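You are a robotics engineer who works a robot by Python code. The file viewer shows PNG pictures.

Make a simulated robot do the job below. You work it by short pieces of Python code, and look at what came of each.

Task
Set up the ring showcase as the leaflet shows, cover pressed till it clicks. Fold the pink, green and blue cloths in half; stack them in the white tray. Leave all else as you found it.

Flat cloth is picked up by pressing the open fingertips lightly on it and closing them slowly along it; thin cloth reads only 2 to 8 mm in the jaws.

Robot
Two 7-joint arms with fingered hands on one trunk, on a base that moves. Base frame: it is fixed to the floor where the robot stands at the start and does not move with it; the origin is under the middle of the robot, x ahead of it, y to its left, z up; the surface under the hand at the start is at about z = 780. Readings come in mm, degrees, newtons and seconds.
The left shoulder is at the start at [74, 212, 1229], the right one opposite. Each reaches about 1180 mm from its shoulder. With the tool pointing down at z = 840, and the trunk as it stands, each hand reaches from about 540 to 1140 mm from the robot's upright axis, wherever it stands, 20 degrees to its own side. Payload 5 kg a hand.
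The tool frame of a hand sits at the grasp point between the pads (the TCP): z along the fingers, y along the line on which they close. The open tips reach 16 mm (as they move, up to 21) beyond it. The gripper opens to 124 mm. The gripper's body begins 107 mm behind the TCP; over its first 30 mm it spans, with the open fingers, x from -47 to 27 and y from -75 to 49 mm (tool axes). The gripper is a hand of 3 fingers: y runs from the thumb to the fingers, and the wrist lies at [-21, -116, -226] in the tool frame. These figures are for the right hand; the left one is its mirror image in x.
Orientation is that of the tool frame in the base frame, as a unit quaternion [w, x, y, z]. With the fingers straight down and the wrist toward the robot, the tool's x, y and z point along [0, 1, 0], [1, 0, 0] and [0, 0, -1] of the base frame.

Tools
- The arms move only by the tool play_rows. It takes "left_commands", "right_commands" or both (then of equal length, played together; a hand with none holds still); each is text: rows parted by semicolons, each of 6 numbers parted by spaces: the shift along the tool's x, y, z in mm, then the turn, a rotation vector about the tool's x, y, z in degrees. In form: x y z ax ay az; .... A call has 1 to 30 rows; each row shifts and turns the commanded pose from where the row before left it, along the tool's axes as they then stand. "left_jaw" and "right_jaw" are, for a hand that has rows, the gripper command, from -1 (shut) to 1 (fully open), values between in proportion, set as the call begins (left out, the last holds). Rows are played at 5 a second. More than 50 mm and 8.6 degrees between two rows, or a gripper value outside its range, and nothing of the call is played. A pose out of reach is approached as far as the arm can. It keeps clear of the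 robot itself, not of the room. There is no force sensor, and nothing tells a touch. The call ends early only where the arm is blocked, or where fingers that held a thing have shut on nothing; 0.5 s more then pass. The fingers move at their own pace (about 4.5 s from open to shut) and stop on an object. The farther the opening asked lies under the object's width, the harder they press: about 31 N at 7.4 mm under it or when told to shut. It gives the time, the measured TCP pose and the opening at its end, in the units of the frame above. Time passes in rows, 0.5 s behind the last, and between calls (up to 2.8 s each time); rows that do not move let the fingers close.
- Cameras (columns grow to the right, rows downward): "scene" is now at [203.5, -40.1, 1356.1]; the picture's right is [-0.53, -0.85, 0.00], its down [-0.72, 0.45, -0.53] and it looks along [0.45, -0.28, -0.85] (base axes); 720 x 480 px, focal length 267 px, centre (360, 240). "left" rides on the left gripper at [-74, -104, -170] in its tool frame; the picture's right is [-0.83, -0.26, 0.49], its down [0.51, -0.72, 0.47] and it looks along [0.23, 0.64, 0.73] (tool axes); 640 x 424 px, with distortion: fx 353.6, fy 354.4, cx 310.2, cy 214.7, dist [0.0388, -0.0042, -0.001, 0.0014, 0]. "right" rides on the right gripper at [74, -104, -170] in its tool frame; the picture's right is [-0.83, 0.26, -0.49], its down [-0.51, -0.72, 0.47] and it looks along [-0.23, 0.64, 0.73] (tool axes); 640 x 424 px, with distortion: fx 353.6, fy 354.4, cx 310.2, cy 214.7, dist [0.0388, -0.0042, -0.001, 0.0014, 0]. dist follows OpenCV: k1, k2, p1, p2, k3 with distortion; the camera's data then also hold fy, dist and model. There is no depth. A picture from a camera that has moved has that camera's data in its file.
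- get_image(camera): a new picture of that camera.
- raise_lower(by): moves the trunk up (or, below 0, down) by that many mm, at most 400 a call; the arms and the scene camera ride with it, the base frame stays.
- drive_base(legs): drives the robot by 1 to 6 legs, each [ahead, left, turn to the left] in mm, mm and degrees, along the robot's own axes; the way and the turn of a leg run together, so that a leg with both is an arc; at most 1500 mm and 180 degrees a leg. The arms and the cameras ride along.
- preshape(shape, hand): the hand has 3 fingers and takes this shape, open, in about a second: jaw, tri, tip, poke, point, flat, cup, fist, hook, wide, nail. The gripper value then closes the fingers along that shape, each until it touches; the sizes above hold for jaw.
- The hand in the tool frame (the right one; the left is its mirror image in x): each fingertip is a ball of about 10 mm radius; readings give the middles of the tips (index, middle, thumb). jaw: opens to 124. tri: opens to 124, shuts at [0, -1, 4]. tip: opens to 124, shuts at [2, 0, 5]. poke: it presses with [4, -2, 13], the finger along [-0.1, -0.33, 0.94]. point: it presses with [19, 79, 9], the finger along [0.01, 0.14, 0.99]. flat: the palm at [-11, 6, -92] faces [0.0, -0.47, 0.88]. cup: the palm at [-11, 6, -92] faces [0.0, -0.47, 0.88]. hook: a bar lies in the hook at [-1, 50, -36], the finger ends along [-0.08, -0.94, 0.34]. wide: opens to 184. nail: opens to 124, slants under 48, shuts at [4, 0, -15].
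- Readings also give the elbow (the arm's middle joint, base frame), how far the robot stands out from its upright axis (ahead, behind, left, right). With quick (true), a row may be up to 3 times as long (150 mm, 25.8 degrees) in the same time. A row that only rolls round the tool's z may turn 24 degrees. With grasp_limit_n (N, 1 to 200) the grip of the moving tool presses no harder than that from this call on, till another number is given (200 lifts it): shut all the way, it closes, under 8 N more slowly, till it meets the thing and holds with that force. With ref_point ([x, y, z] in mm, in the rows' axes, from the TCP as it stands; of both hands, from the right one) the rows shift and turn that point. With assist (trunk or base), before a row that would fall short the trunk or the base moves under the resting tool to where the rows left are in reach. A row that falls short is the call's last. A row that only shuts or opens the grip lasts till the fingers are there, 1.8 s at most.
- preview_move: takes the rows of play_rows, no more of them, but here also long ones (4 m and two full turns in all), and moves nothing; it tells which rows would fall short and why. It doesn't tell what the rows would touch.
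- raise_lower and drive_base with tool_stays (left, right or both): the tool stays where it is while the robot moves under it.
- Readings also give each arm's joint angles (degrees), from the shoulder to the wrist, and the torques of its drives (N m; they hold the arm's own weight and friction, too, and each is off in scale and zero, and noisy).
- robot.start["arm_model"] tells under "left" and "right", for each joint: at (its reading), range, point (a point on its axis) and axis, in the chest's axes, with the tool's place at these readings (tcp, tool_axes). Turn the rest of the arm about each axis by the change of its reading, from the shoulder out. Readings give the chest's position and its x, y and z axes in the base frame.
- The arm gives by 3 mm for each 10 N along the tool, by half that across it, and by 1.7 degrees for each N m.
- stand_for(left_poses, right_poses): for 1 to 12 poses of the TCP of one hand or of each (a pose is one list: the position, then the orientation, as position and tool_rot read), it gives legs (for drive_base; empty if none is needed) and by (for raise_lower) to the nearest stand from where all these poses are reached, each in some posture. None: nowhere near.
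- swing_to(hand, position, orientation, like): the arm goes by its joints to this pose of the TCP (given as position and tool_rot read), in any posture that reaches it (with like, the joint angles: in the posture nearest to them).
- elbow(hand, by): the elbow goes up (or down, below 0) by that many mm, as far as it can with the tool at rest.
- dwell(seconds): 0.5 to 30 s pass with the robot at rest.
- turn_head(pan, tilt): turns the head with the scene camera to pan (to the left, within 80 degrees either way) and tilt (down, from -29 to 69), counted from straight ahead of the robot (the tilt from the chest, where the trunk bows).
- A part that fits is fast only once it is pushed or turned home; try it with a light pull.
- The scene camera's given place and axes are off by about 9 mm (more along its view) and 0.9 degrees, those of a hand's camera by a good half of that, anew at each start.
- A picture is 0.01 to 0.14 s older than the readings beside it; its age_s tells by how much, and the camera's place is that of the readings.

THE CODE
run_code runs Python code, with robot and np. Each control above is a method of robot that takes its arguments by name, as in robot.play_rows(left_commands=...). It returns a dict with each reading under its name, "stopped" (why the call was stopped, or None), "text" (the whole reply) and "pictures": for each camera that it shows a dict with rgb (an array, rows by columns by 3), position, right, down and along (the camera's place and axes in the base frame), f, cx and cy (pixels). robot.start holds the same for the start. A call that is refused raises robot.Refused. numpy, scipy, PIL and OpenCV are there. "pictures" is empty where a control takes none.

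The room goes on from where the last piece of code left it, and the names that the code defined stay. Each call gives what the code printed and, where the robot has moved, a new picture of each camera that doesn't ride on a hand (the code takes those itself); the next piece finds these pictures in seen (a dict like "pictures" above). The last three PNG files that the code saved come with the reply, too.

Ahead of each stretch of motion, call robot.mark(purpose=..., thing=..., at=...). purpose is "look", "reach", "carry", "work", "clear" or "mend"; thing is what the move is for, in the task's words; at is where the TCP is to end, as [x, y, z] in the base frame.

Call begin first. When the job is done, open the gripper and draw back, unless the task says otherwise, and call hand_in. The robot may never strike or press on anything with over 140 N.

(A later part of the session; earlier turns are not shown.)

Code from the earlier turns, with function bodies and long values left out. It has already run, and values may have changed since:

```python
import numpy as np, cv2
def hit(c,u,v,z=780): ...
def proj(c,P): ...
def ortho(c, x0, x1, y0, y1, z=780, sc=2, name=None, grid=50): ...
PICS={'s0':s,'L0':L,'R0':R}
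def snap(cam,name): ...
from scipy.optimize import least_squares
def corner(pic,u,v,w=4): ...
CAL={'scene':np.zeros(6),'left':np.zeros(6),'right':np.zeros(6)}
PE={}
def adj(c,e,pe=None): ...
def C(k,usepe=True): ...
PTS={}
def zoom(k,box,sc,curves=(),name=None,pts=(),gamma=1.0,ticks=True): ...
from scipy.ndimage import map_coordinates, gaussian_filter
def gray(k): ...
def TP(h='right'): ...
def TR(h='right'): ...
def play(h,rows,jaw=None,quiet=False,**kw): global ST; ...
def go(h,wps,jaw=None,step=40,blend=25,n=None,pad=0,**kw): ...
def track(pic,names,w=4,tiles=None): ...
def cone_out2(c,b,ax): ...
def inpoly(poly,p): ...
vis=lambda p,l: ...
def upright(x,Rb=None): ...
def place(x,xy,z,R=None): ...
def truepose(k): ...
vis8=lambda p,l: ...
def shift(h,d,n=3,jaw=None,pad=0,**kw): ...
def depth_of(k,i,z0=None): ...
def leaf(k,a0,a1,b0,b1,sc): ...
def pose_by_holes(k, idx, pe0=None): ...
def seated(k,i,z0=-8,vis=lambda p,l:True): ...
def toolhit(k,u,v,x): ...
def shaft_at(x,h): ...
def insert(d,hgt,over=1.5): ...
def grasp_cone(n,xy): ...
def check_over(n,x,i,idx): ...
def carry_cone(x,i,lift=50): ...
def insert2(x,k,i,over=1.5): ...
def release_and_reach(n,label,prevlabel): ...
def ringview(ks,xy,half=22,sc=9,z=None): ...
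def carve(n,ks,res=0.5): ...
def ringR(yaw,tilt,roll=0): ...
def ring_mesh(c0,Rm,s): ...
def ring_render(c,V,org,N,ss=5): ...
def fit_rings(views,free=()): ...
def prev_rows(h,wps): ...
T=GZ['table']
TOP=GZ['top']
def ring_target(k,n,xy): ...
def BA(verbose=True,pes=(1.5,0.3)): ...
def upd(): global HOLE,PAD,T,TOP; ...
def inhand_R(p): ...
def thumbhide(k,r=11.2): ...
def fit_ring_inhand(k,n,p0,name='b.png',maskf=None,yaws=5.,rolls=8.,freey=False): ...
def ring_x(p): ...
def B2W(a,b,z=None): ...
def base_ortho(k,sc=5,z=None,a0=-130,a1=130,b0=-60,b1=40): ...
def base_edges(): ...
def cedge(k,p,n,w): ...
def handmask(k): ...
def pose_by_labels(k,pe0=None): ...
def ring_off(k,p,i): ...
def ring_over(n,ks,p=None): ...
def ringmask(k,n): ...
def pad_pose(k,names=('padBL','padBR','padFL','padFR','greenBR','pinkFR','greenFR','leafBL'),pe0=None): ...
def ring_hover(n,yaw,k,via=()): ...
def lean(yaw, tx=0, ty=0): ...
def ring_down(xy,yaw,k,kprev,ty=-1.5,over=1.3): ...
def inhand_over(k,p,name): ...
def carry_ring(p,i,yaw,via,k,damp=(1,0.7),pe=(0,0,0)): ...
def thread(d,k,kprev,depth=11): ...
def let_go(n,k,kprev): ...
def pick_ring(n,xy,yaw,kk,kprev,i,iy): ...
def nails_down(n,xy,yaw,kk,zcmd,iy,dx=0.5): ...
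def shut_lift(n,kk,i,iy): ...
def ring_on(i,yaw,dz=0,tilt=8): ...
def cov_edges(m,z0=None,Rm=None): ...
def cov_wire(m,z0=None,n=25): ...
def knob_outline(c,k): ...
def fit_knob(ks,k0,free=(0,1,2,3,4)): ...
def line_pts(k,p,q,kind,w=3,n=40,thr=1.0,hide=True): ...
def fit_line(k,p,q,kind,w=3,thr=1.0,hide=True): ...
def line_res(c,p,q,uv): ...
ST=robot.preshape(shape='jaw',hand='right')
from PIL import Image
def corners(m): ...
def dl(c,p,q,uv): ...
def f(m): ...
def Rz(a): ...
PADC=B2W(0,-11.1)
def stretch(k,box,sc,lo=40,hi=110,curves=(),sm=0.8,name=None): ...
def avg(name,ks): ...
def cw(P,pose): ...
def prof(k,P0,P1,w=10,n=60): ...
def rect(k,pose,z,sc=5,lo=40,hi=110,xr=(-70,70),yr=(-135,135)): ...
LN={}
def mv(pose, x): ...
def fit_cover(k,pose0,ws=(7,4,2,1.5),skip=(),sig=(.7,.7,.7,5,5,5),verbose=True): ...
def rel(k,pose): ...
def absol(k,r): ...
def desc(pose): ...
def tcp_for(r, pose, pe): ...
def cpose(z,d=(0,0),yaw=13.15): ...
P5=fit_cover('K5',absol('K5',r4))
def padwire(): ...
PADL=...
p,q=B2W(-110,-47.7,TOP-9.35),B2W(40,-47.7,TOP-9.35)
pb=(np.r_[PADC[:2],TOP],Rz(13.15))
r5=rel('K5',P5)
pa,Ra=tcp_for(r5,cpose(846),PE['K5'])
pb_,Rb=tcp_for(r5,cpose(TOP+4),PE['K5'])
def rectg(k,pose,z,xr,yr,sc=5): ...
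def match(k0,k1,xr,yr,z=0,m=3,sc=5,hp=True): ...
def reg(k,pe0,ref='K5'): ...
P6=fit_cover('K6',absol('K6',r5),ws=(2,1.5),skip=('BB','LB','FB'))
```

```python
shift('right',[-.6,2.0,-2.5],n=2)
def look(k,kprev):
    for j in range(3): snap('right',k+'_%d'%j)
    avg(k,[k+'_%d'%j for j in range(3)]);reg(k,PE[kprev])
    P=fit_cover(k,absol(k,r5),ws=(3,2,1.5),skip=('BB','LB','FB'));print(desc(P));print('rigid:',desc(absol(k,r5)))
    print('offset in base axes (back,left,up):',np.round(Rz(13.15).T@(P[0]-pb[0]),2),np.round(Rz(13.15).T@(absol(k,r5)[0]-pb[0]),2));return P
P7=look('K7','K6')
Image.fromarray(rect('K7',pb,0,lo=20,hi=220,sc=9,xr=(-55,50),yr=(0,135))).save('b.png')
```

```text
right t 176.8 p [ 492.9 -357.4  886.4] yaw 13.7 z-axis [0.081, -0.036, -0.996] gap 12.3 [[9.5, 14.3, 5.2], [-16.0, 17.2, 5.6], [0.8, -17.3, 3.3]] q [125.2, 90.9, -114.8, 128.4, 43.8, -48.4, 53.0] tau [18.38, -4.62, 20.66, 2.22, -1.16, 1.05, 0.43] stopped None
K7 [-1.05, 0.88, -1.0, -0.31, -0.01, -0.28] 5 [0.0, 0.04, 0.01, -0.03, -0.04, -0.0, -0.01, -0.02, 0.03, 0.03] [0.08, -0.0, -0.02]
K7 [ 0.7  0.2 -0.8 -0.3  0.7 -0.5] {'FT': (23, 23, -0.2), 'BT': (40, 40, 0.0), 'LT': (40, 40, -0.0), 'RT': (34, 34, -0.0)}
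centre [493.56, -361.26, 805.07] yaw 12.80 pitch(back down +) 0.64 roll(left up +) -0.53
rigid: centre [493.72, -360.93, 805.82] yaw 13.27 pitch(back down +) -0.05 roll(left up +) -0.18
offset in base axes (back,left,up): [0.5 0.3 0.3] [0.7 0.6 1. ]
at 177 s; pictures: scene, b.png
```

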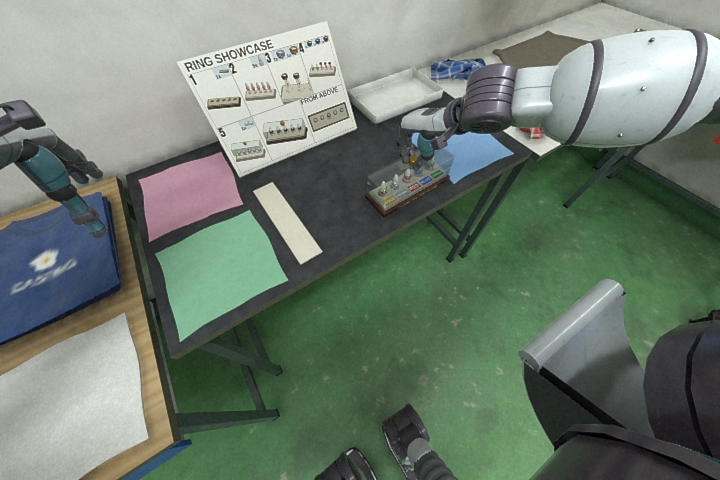

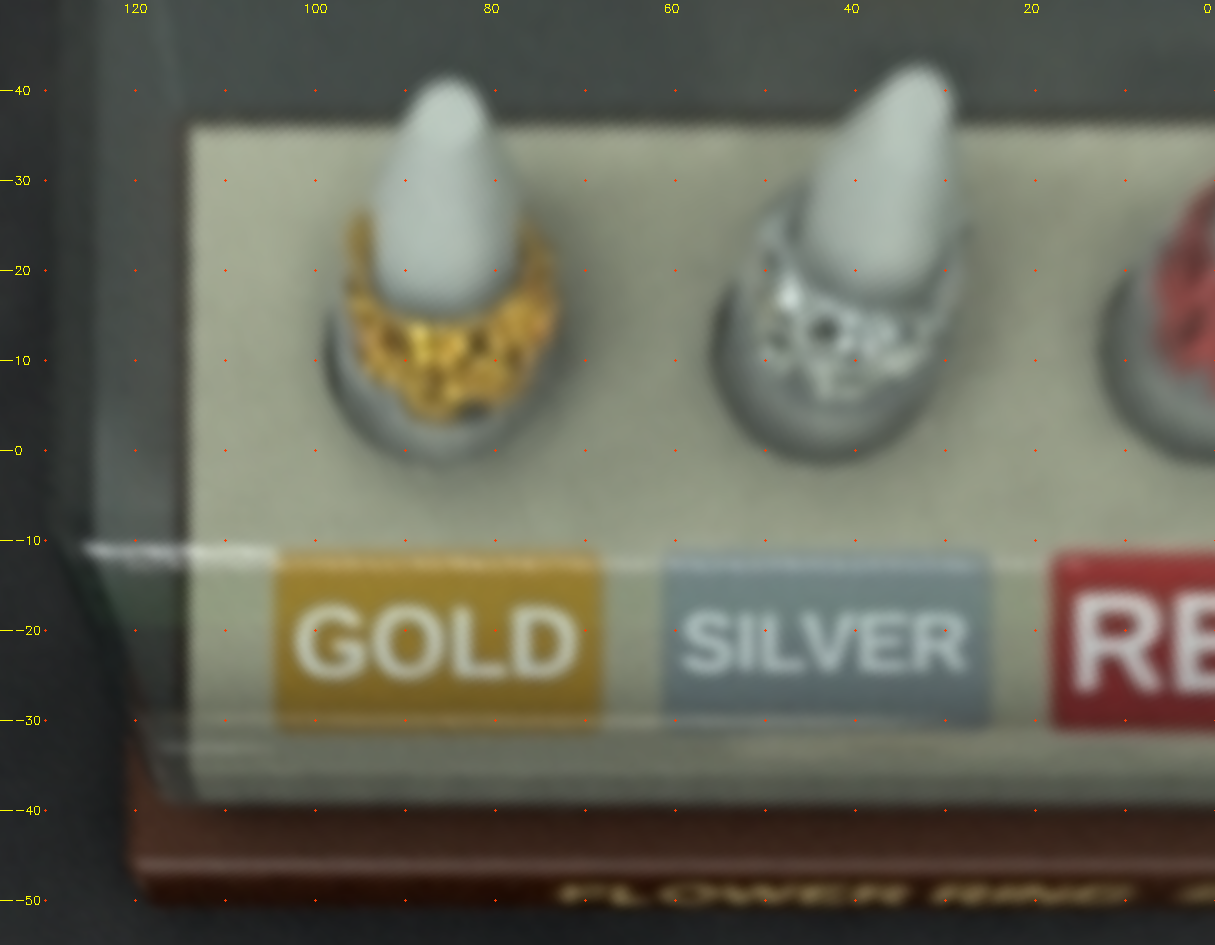

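```python
d=Rz(13.15)@np.array([-.6,-.4,0]);R_=TR('right');z0=TP('right')[2]
rows=[np.r_[R_.T@(d+[0,0,-1.5]),0,0,0]]+[np.r_[R_.T@np.array([0,0,-s]),0,0,0] for s in (2.5,2.5,2.5,1.5)]
play('right',rows);print('went down',z0-TP('right')[2],'of 10.5')
P8=look('K8','K7')
Image.fromarray(rect('K8',pb,0,lo=20,hi=220,sc=9,xr=(-55,50),yr=(0,135))).save('b.png')
```

```text
right t 178.0 p [ 492.  -358.1  879.8] yaw 13.6 z-axis [0.084, -0.036, -0.996] gap 12.6 [[9.5, 14.3, 5.2], [-16.0, 17.2, 5.6], [0.8, -17.3, 3.3]] q [124.3, 90.7, -115.1, 128.2, 42.4, -47.7, 54.0] tau [14.54, -4.64, 15.33, 2.46, -0.26, 0.74, 0.36] stopped None
went down 6.600000000000023 of 10.5
K8 [-0.86, 0.73, -1.03, -0.29, -0.01, -0.26] 5 [0.03, 0.04, 0.0, -0.01, -0.03, -0.02, -0.0, -0.03, 0.05, 0.04] [0.08, 0.02, 0.03]
K8 [ 0.3  0.2 -0.7 -0.2  0.2 -0.3] {'FT': (35, 35, -0.9), 'BT': (40, 40, 0.0), 'LT': (40, 40, -0.0), 'RT': (34, 34, 0.1)}
centre [493.24, -361.84, 798.48] yaw 12.87 pitch(back down +) -0.00 roll(left up +) -0.39
rigid: centre [493.24, -361.73, 799.19] yaw 13.22 pitch(back down +) -0.22 roll(left up +) -0.18
offset in base axes (back,left,up): [ 0.  -0.2 -6.3] [ 0.1 -0.1 -5.6]
at 178 s; pictures: scene, b.png
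```

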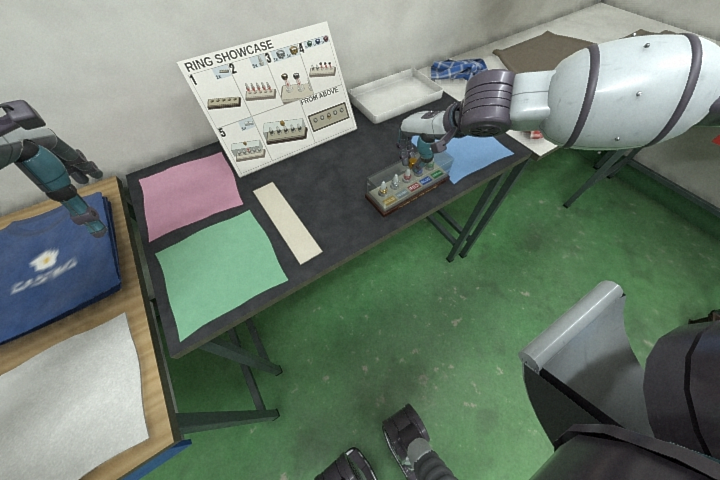

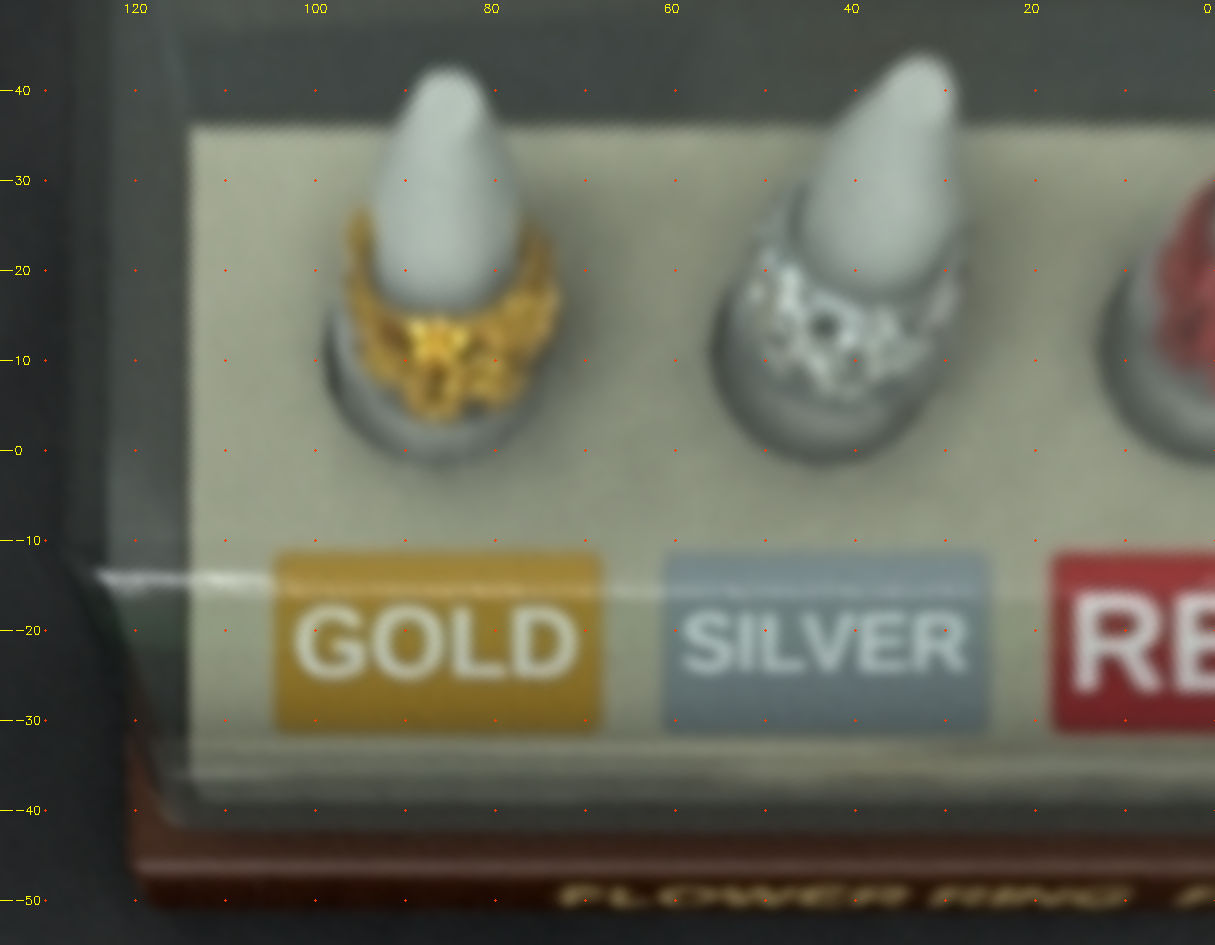

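```python
robot.mark(purpose='work',thing='press the cover till it clicks',at=(TP('right')-[0,0,3.5]).tolist())
cmdz=z0-10.5
def pushz(ds):
    global cmdz
    R_=TR('right');play('right',[np.r_[R_.T@np.array([0,0,s]),0,0,0] for s in ds]);cmdz+=sum(ds);print('z',TP('right')[2],'cmd',cmdz,'lag',TP('right')[2]-cmdz)
pushz([-2,-2,-1.5])
P9=look('K9','K8')
Image.fromarray(rect('K9',pb,0,lo=20,hi=220,sc=9,xr=(-55,50),yr=(0,135))).save('b.png')
```

```text
right t 178.7 p [ 492.2 -357.8  879.3] yaw 13.6 z-axis [0.085, -0.034, -0.996] gap 12.6 [[8.4, 13.2, 4.3], [-16.0, 17.2, 5.6], [0.8, -17.3, 3.3]] q [124.1, 90.6, -115.0, 128.1, 42.1, -47.5, 54.3] tau [11.14, -5.27, 10.38, 1.92, 0.06, 0.41, 0.35] stopped None
z 879.3 cmd 870.4 lag 8.899999999999977
K9 [-0.93, 0.82, -1.02, -0.28, -0.01, -0.28] 5 [0.04, 0.03, 0.01, -0.01, -0.05, -0.01, -0.02, -0.03, 0.07, 0.05] [0.07, 0.03, 0.06]
K9 [ 0.1  0.1 -0.4 -0.4  0.3 -0.4] {'FT': (35, 35, -0.9), 'BT': (40, 40, -0.0), 'LT': (38, 38, 0.1), 'RT': (34, 34, -0.2)}
centre [493.27, -361.71, 798.32] yaw 12.81 pitch(back down +) 0.02 roll(left up +) -0.50
rigid: centre [493.46, -361.21, 798.7] yaw 13.22 pitch(back down +) -0.31 roll(left up +) -0.10
offset in base axes (back,left,up): [ 0.1 -0.1 -6.5] [ 0.4  0.3 -6.1]
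at 179 s; pictures: scene, b.png
```

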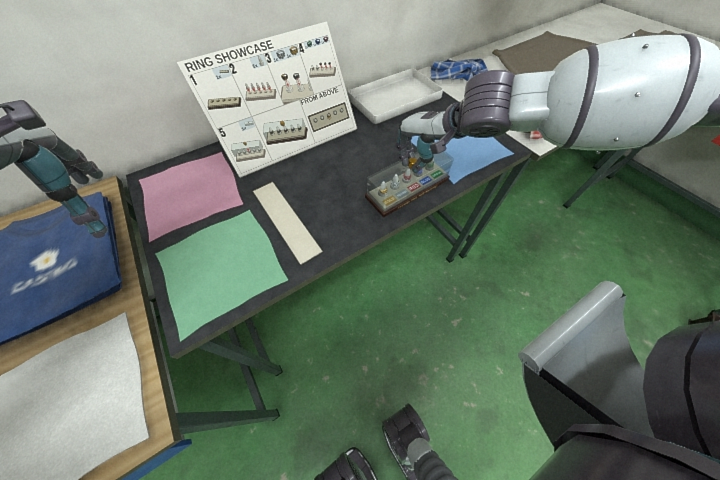

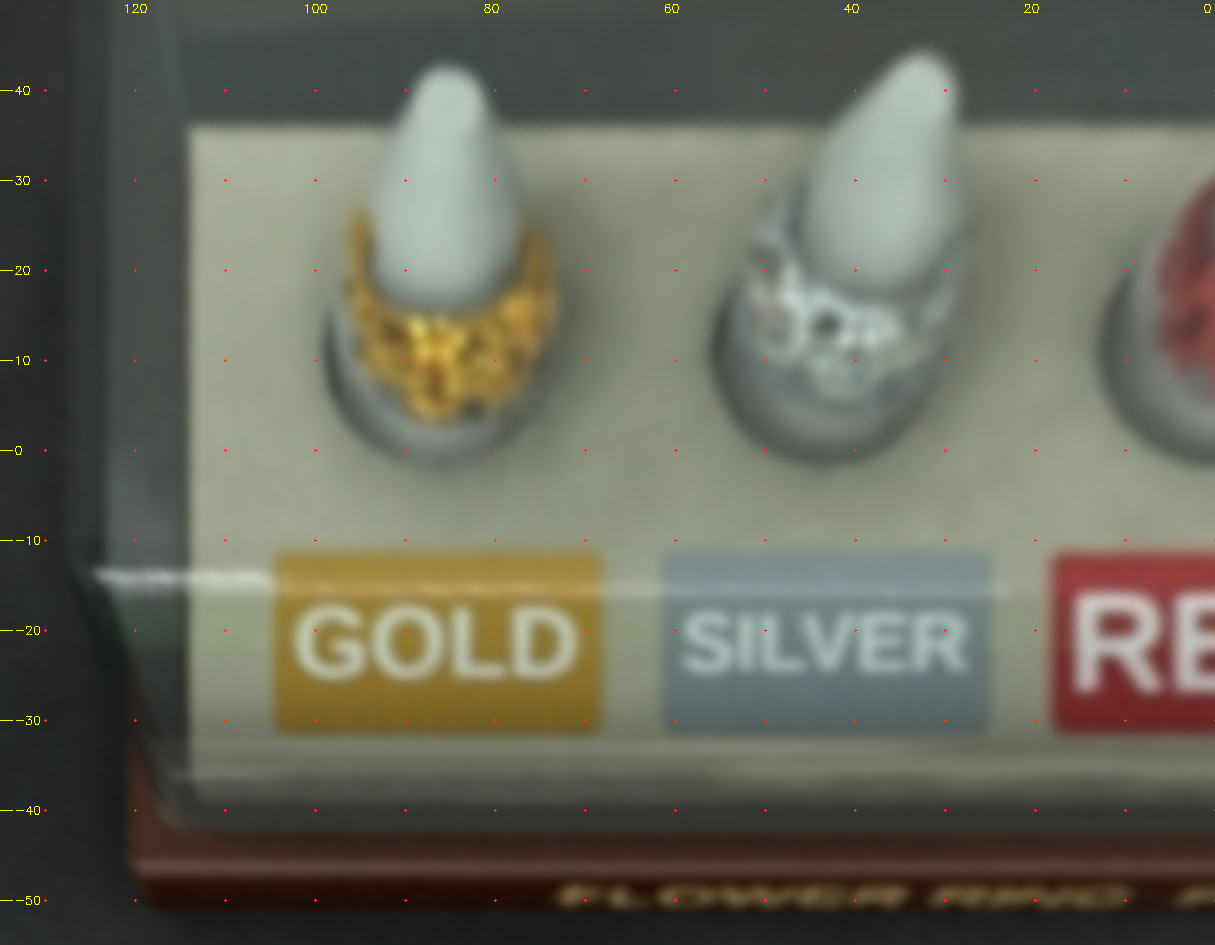

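```python
pushz([-2,-2,-2])
P10=look('K10','K9')
Image.fromarray(rect('K10',pb,0,lo=20,hi=220,sc=9,xr=(-55,50),yr=(0,135))).save('b.png')
```

```text
right t 179.7 p [ 490.7 -356.9  877.2] yaw 13.5 z-axis [0.085, -0.037, -0.996] gap 13.7 [[8.9, 12.0, 3.4], [-17.3, 18.4, 5.2], [0.0, -16.3, 3.5]] q [123.7, 90.4, -115.0, 128.0, 41.7, -47.4, 54.6] tau [8.33, -5.45, 4.94, 1.15, 0.41, -0.29, 0.16] stopped None
z 877.2 cmd 864.4 lag 12.800000000000068
K10 [-0.73, 0.69, -1.13, -0.28, -0.05, -0.29] 5 [0.02, 0.05, 0.01, 0.01, -0.07, -0.01, -0.01, -0.05, 0.02, 0.04] [0.09, 0.01, 0.01]
K10 [ 0.2 -1.1  0.9 -0.2 -0.1 -0.5] {'FT': (20, 20, -0.2), 'BT': (40, 40, 0.0), 'LT': (40, 37, -0.1), 'RT': (33, 33, -0.0)}
centre [492.85, -361.88, 797.44] yaw 12.65 pitch(back down +) -0.44 roll(left up +) -0.43
rigid: centre [492.23, -360.65, 796.5] yaw 13.11 pitch(back down +) -0.33 roll(left up +) -0.26
offset in base axes (back,left,up): [-0.3 -0.2 -7.3] [-0.7  1.2 -8.3]
at 180 s; pictures: scene, b.png
```

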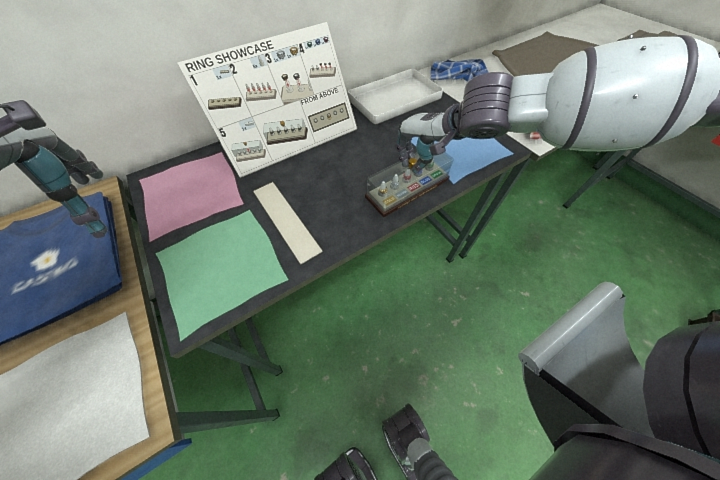

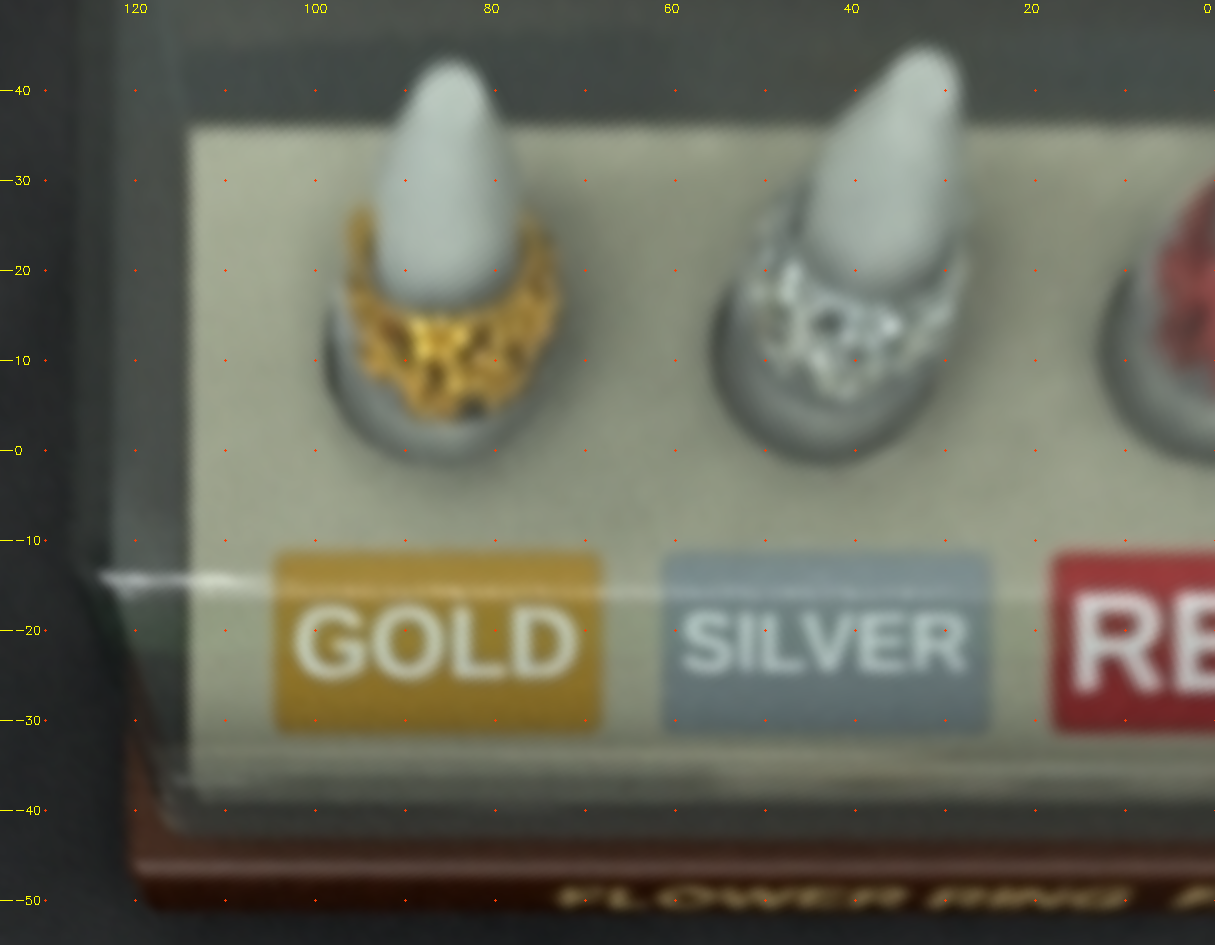

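```python
ref=(np.r_[PADC[:2],TOP-6.4],Rz(13.0))
def edges_vs(k):
    out={}
    for n in ('BT','LT','RT','FB'):
        p,q,kind=LN[n];P=cw([p,q],ref);r=fit_line(k,P[0],P[1],kind,w=2.5 if n!='FB' else 2,thr=.4,hide=False);out[n]=None if r is None else (float(r['off']),float(r['ang']),r['n'])
    print(k,out)
for k in('K7','K8','K9','K10'): edges_vs(k)
Image.fromarray(np.vstack([rect(k,pb,0,lo=20,hi=160,sc=10,xr=(-52,-28),yr=(-20,130)) for k in('K8','K9','K10')])).save('a.png')
Image.fromarray(np.hstack([rect(k,pb,0,lo=60,hi=200,sc=6,xr=(-25,45),yr=(-195,-105)) for k in('K8','K9','K10')])).save('b.png')
```

```text
K7 {'BT': (-1.13, 0.18, 40), 'LT': None, 'RT': (-0.4, -2.03, 32), 'FB': (0.3, -0.05, 26)}
K8 {'BT': (-0.13, 0.1, 40), 'LT': (0.08, -0.31, 40), 'RT': (-0.7, -1.35, 34), 'FB': (-0.35, 0.05, 39)}
K9 {'BT': (-0.23, 0.11, 40), 'LT': (0.24, -0.46, 37), 'RT': (-0.58, -1.44, 34), 'FB': (-0.38, 0.07, 38)}
K10 {'BT': (-1.41, 0.09, 40), 'LT': (0.02, -0.15, 36), 'RT': (0.54, -0.79, 34), 'FB': (-0.99, 0.04, 30)}
at 180 s; pictures: a.png, b.png
```

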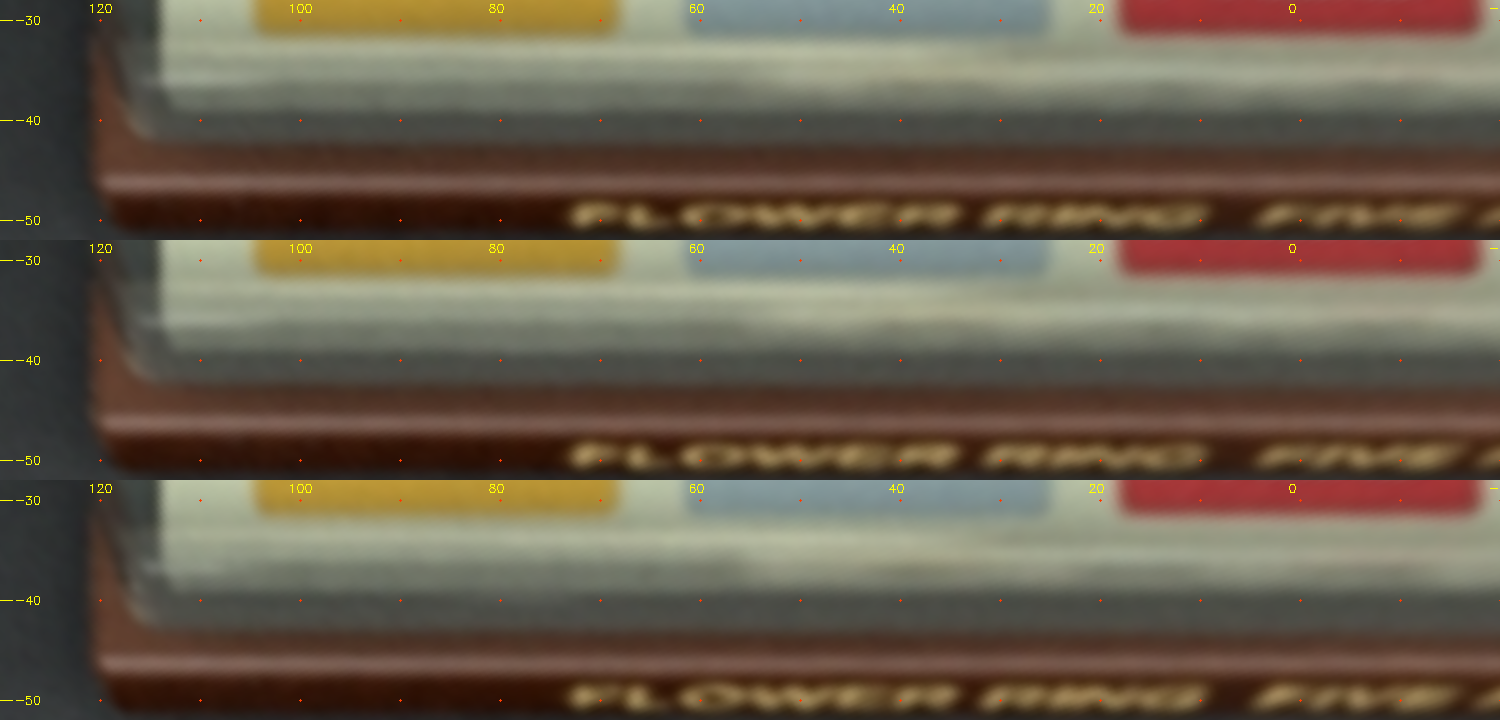

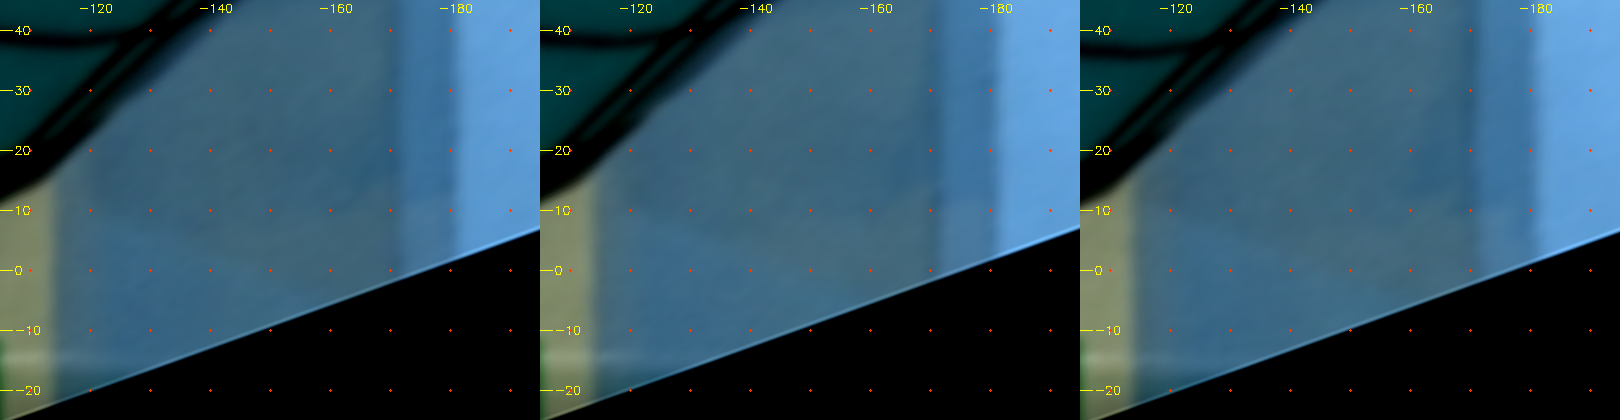

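```python
pushz([-2.5,-2.5])
P11=look('K11','K10');edges_vs('K11')
zoom('K11',(250,220,400,370),5,name='a.png',gamma=.7)
```

```text
right t 180.2 p [ 490.5 -356.9  876.9] yaw 13.7 z-axis [0.085, -0.037, -0.996] gap 14.3 [[8.9, 12.0, 3.4], [-17.3, 17.9, 3.7], [-1.8, -16.2, 1.7]] q [123.5, 90.4, -114.9, 127.9, 41.7, -47.3, 54.6] tau [3.59, -5.19, -1.21, -0.24, 0.72, -0.79, 0.06] stopped None
z 876.9 cmd 859.4 lag 17.5
K11 [-0.87, 0.8, -1.07, -0.29, -0.08, -0.28] 5 [0.02, 0.04, -0.01, 0.01, -0.05, -0.02, -0.02, -0.03, 0.04, 0.03] [0.06, 0.0, -0.02]
K11 [-0.2 -1.2  1.  -0.3 -0.9 -0.8] {'FT': (17, 17, 0.7), 'BT': (40, 40, -0.0), 'LT': (40, 38, -0.1), 'RT': (32, 32, -0.2)}
centre [493.35, -361.88, 797.26] yaw 12.46 pitch(back down +) -1.30 roll(left up +) -0.58
rigid: centre [491.94, -360.56, 796.26] yaw 13.28 pitch(back down +) -0.35 roll(left up +) -0.28
offset in base axes (back,left,up): [ 0.1 -0.3 -7.5] [-0.9  1.3 -8.5]
K11 {'BT': (-1.41, 0.1, 40), 'LT': (-0.03, -0.3, 37), 'RT': (0.59, -0.8, 35), 'FB': (-1.0, 0.01, 30)}
at 180 s; pictures: scene, a.png
```

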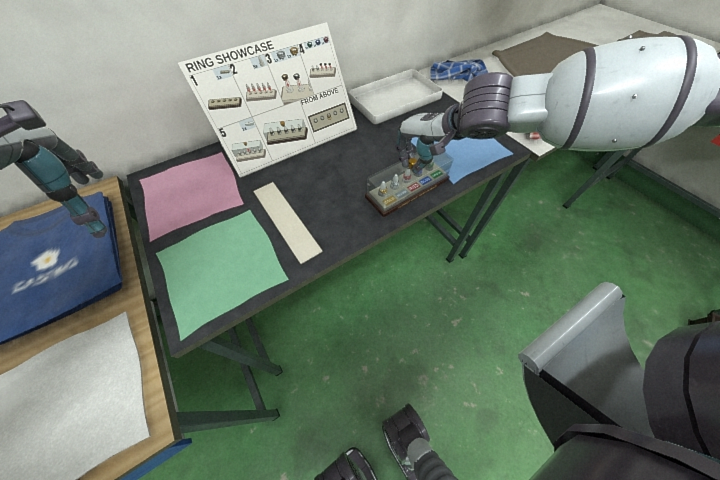

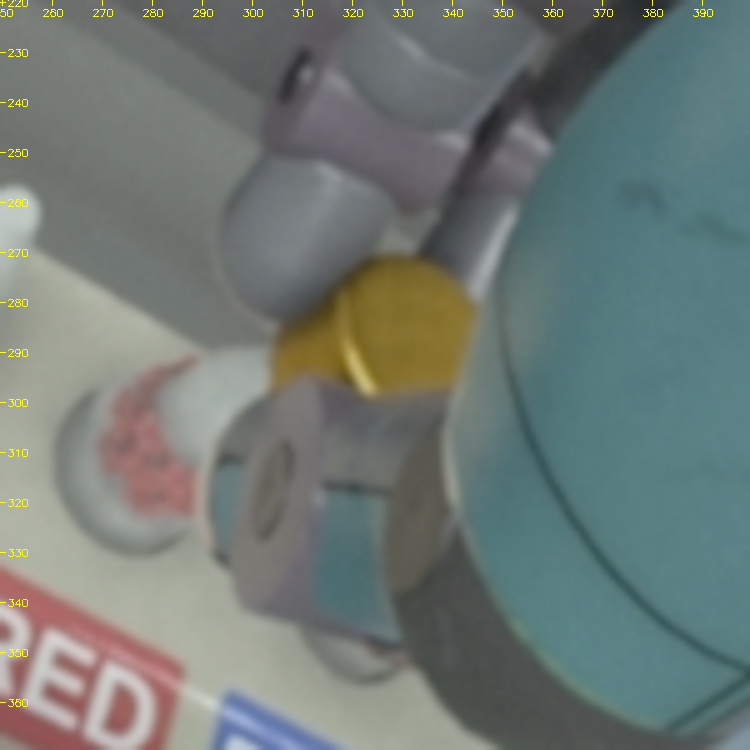

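```python
robot.mark(purpose='work',thing='light pull on the cover to check the catch',at=[491,-357,881.5])
pushz([7,7,5,3.3])
for j in range(3): snap('right','K12_%d'%j)
avg('K12',['K12_%d'%j for j in range(3)])
PE['K12']=PE['K11'].copy();reg('K12',PE['K11']);edges_vs('K12')
print('leaflet corner / blue cloth in picture:',[ (k,np.round(hit(C(k),*corner(k,*proj(C(k),PTS['leafBR'])[0],5),T),1).tolist()) for k in('K11','K12')] if 'leafBR' in PTS else list(PTS))
Image.fromarray(np.vstack([rect(k,pb,0,lo=20,hi=160,sc=10,xr=(-56,-28),yr=(-20,130)) for k in('K9','K11','K12')])).save('a.png')
```

```text
right t 181.5 p [ 491.9 -359.   879.9] yaw 13.7 z-axis [0.08, -0.035, -0.996] gap 13.4 [[8.9, 12.0, 3.4], [-16.9, 17.8, 5.0], [-0.2, -15.7, 3.0]] q [123.3, 90.8, -113.8, 128.2, 43.0, -47.9, 53.5] tau [22.48, -3.17, 25.73, 2.31, -1.78, 1.61, 0.53] stopped None
z 879.9 cmd 881.6999999999999 lag -1.7999999999999545
K12 [-2.52, 2.57, -2.57, -0.86, -0.12, 0.43] 5 [0.01, 0.08, -0.04, -0.0, -0.09, -0.05, -0.01, -0.04, 0.1, 0.02] [0.01, -0.03, 0.02]
K12 {'BT': (-1.23, -0.06, 40), 'LT': (-0.03, -0.36, 36), 'RT': (0.67, -0.94, 33), 'FB': (-0.99, 0.03, 34)}
leaflet corner / blue cloth in picture: [('K11', [809.8, -323.7, 778.9]), ('K12', [805.3, -319.2, 778.9])]
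at 181 s; pictures: scene, a.png
```

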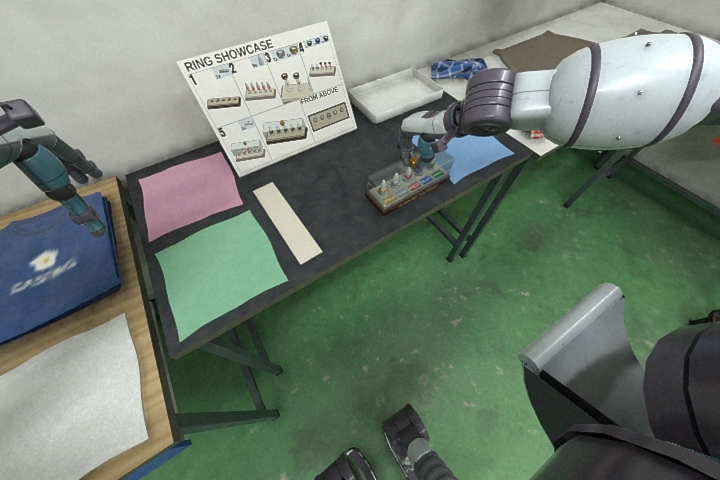

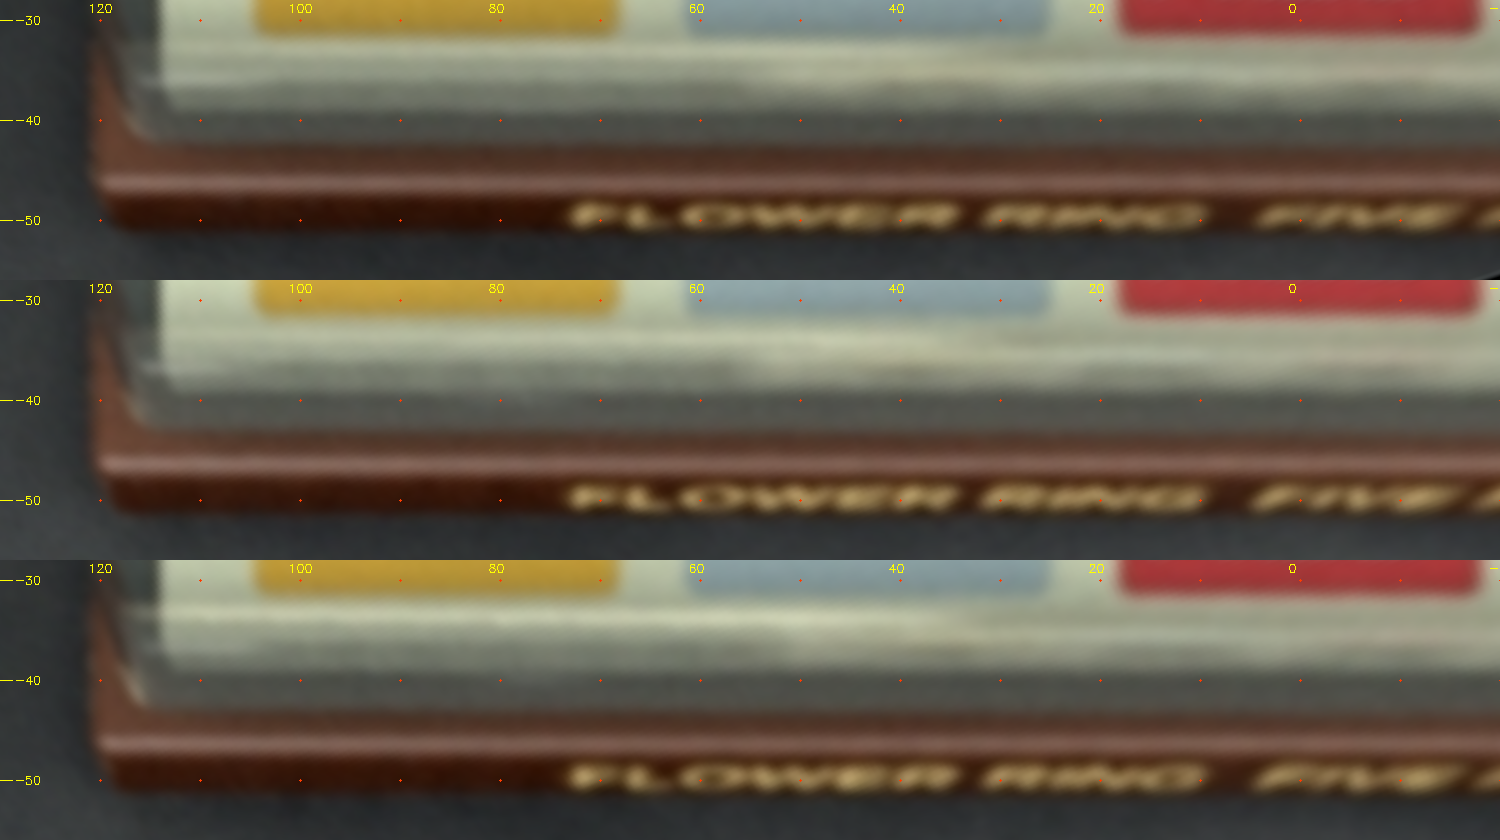

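```python
robot.mark(purpose='clear',thing='cover (clicked home)',at=[492,-359,925])
pushz([-2,-1.8])
R_=TR('right')
play('right',[np.zeros(6)]*2+[np.r_[R_.T@np.array([0,0,s]),0,0,0] for s in (1,5,12,16,12)],jaw=54)
snap('right','K13');snap('left','L2');snap('scene','s10')
Image.fromarray(PICS['L2']['rgb']).resize((1280,848),Image.LANCZOS).save('a.png')
Image.fromarray(PICS['K13']['rgb']).resize((1280,848),Image.LANCZOS).save('b.png')
print(CAL);print({k:v for k,v in ST.items() if k not in('text','pictures')})
```

```text
right t 181.9 p [ 492.9 -357.5  878.4] yaw 13.7 z-axis [0.081, -0.036, -0.996] gap 13.4 [[8.9, 12.0, 3.4], [-16.9, 17.8, 5.0], [-0.2, -15.7, 3.0]] q [123.1, 90.6, -113.9, 128.1, 42.5, -47.6, 54.0] tau [19.71, -2.1, 22.74, 2.55, -1.25, 1.0, 0.4] stopped None
z 878.4 cmd 877.9 lag 0.5
right t 185.2 p [ 491.6 -358.7  924.1] yaw 13.5 z-axis [0.081, -0.036, -0.996] gap 53.8 [[9.5, 36.6, 4.9], [-16.7, 37.0, 5.0], [-0.1, -37.8, 2.6]] q [124.8, 92.2, -109.0, 129.7, 49.3, -51.7, 49.1] tau [17.03, -4.29, 19.72, 1.9, -1.03, 0.9, 0.42] stopped None
{'scene': array([-2.4, -3.3, -2.6, -0.1, -0.1,  1.1]), 'left': array([ 0.8, -0.2, -2.6,  0. ,  0.3,  0.3]), 'right': array([ 1.4, -3.3, -0. , -0. , -0.6, -0. ])}
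{'stopped': None, 'time': 185.2, 'left_position': [481.5, 271.3, 1021.5], 'left_tool_rot': [0.001, 0.634, 0.773, 0.0], 'left_finger_gap': 123.8, 'left_shape': 'jaw', 'left_fingertips': [[-8.7, 70.4, 3.6], [16.2, 71.7, 4.5], [0.4, -71.9, 1.4]], 'left_joint angles': [81.8, 45.4, -42.4, 121.6, 44.9, -98.0, 51.5], 'left_joint torques': [31.0, 7.85, 20.83, -0.54, -0.94, 1.38, 0.49], 'left_elbow': [90.1, 550.9, 1039.9], 'right_position': [491.6, -358.7, 924.1], 'right_tool_rot': [0.043, 0.619, 0.784, 0.011], 'right_finger_gap': 53.8, 'right_shape': 'jaw', 'right_fingertips': [[9.5, 36.6, 4.9], [-16.7, 37.0, 5.0], [-0.1, -37.8, 2.6]], 'right_joint angles': [124.8, 92.2, -109.0, 129.7, 49.3, -51.7, 49.1], 'right_joint torques': [17.03, -4.29, 19.72, 1.9, -1.03, 0.9, 0.42], 'right_elbow': [57.9, -708.0, 1217.9], "right joints allow a turn about the tool's z of": [120.0, -210.0], 'trunk travel left (down, up)': [-422.0, 142.0], 'robot x, y, heading': [-167.9, -51.4, 11.6], 'stands out': [800.0, 260.0, 630.0, 770.0], 'chest position': [-114.4, -37.5, 1237.1], 'chest axes': [[0.8643, 0.1772, -0.4707], [-0.2009, 0.9796, 0.0], [0.4611, 0.0946, 0.8823]], 'head pan, tilt': [-32.0, 58.0]}
at 185 s; pictures: scene, a.png, b.png
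```

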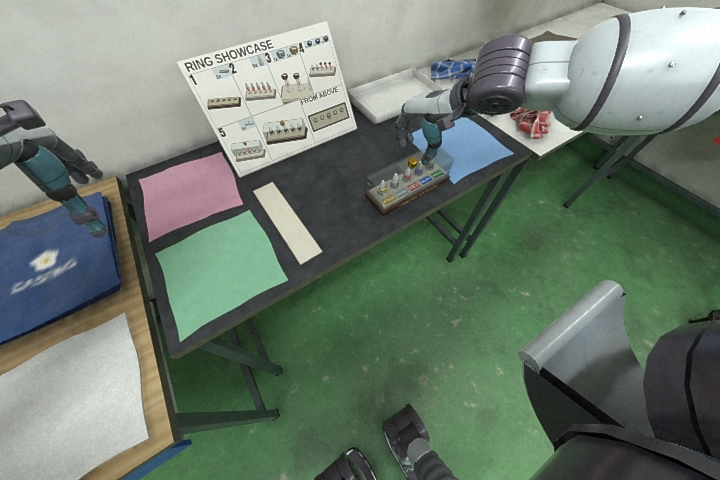

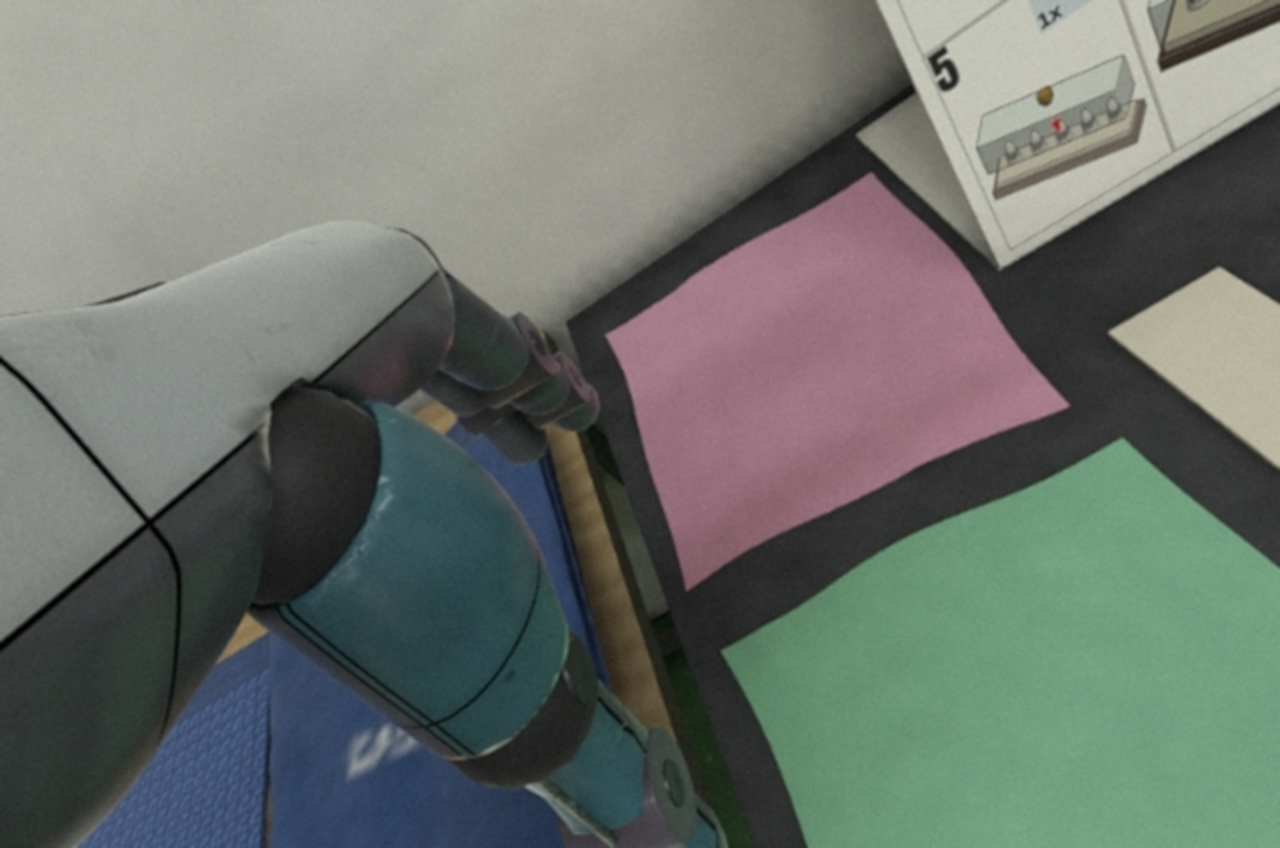

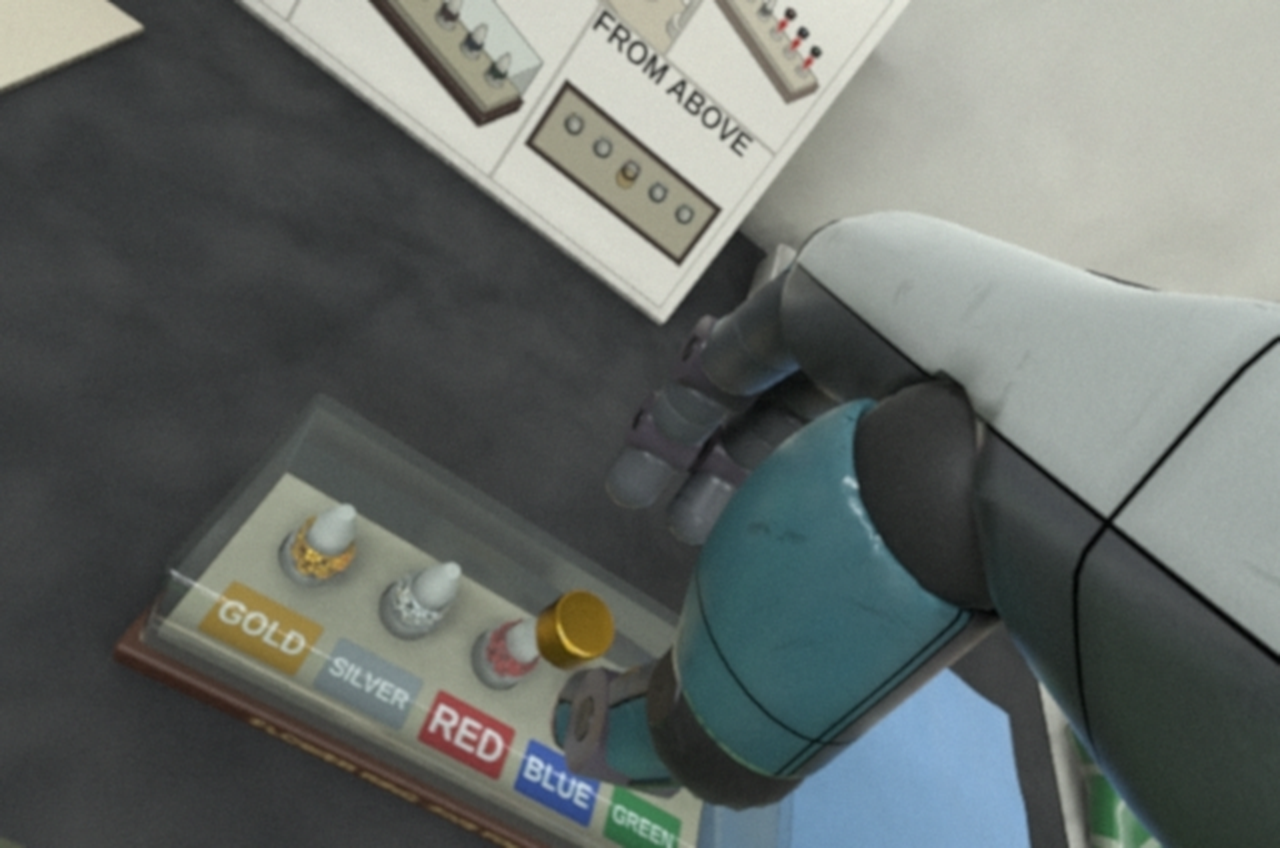

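```python
TH=12.0
def tabpose(x=0,y=0,z=T,yaw=TH): return (np.array([x,y,z]),Rz(yaw))
a=ortho(C('L2'),480,920,40,420,z=T+1.5,sc=2.2,grid=50);b=ortho(C('s10'),250,920,0,420,z=T+1.5,sc=1.445,grid=50)
h=min(a.shape[0],b.shape[0]);Image.fromarray(np.hstack([a[:h],b[:h]])).save('a.png')
for j in range(3): snap('scene','s10_%d'%j)
best=[k for k in PICS if PICS[k]['cam']=='scene'];print(best)
zoom('s9',(335,50,470,140),10,name='b.png');zoom('s7',(335,50,470,140),10,name='c.png')
print({k:np.round(v,1).tolist() for k,v in PTS.items() if any(s in k for s in('pink','green','blue','tray','leaf'))})
```

```text
['s0', 's1', 's2', 's3', 's4', 's5', 's6', 's7', 's8', 's9', 's10', 's10_0', 's10_1', 's10_2']
{'pinkBR': [863.1, 128.1, 779.6], 'pinkFR': [613.8, 93.4, 779.8], 'pinkFL': [575.5, 338.8, 779.4], 'pinkBL': [826.6, 375.1, 779.9], 'greenBR': [586.5, 80.6, 779.3], 'greenBL': [532.4, 323.3, 780.1], 'greenFR': [339.4, 27.4, 779.9], 'greenFL': [285.5, 270.6, 779.8], 'blueBL': [707.9, -455.6, 779.4], 'blueFL': [458.6, -493.4, 779.8], 'blueFR': [500.5, -739.2, 779.9], 'leafBL': [721.8, 87.8, 781.5], 'leafBR': [805.9, -322.7, 781.2]}
at 185 s; pictures: a.png, b.png, c.png
```

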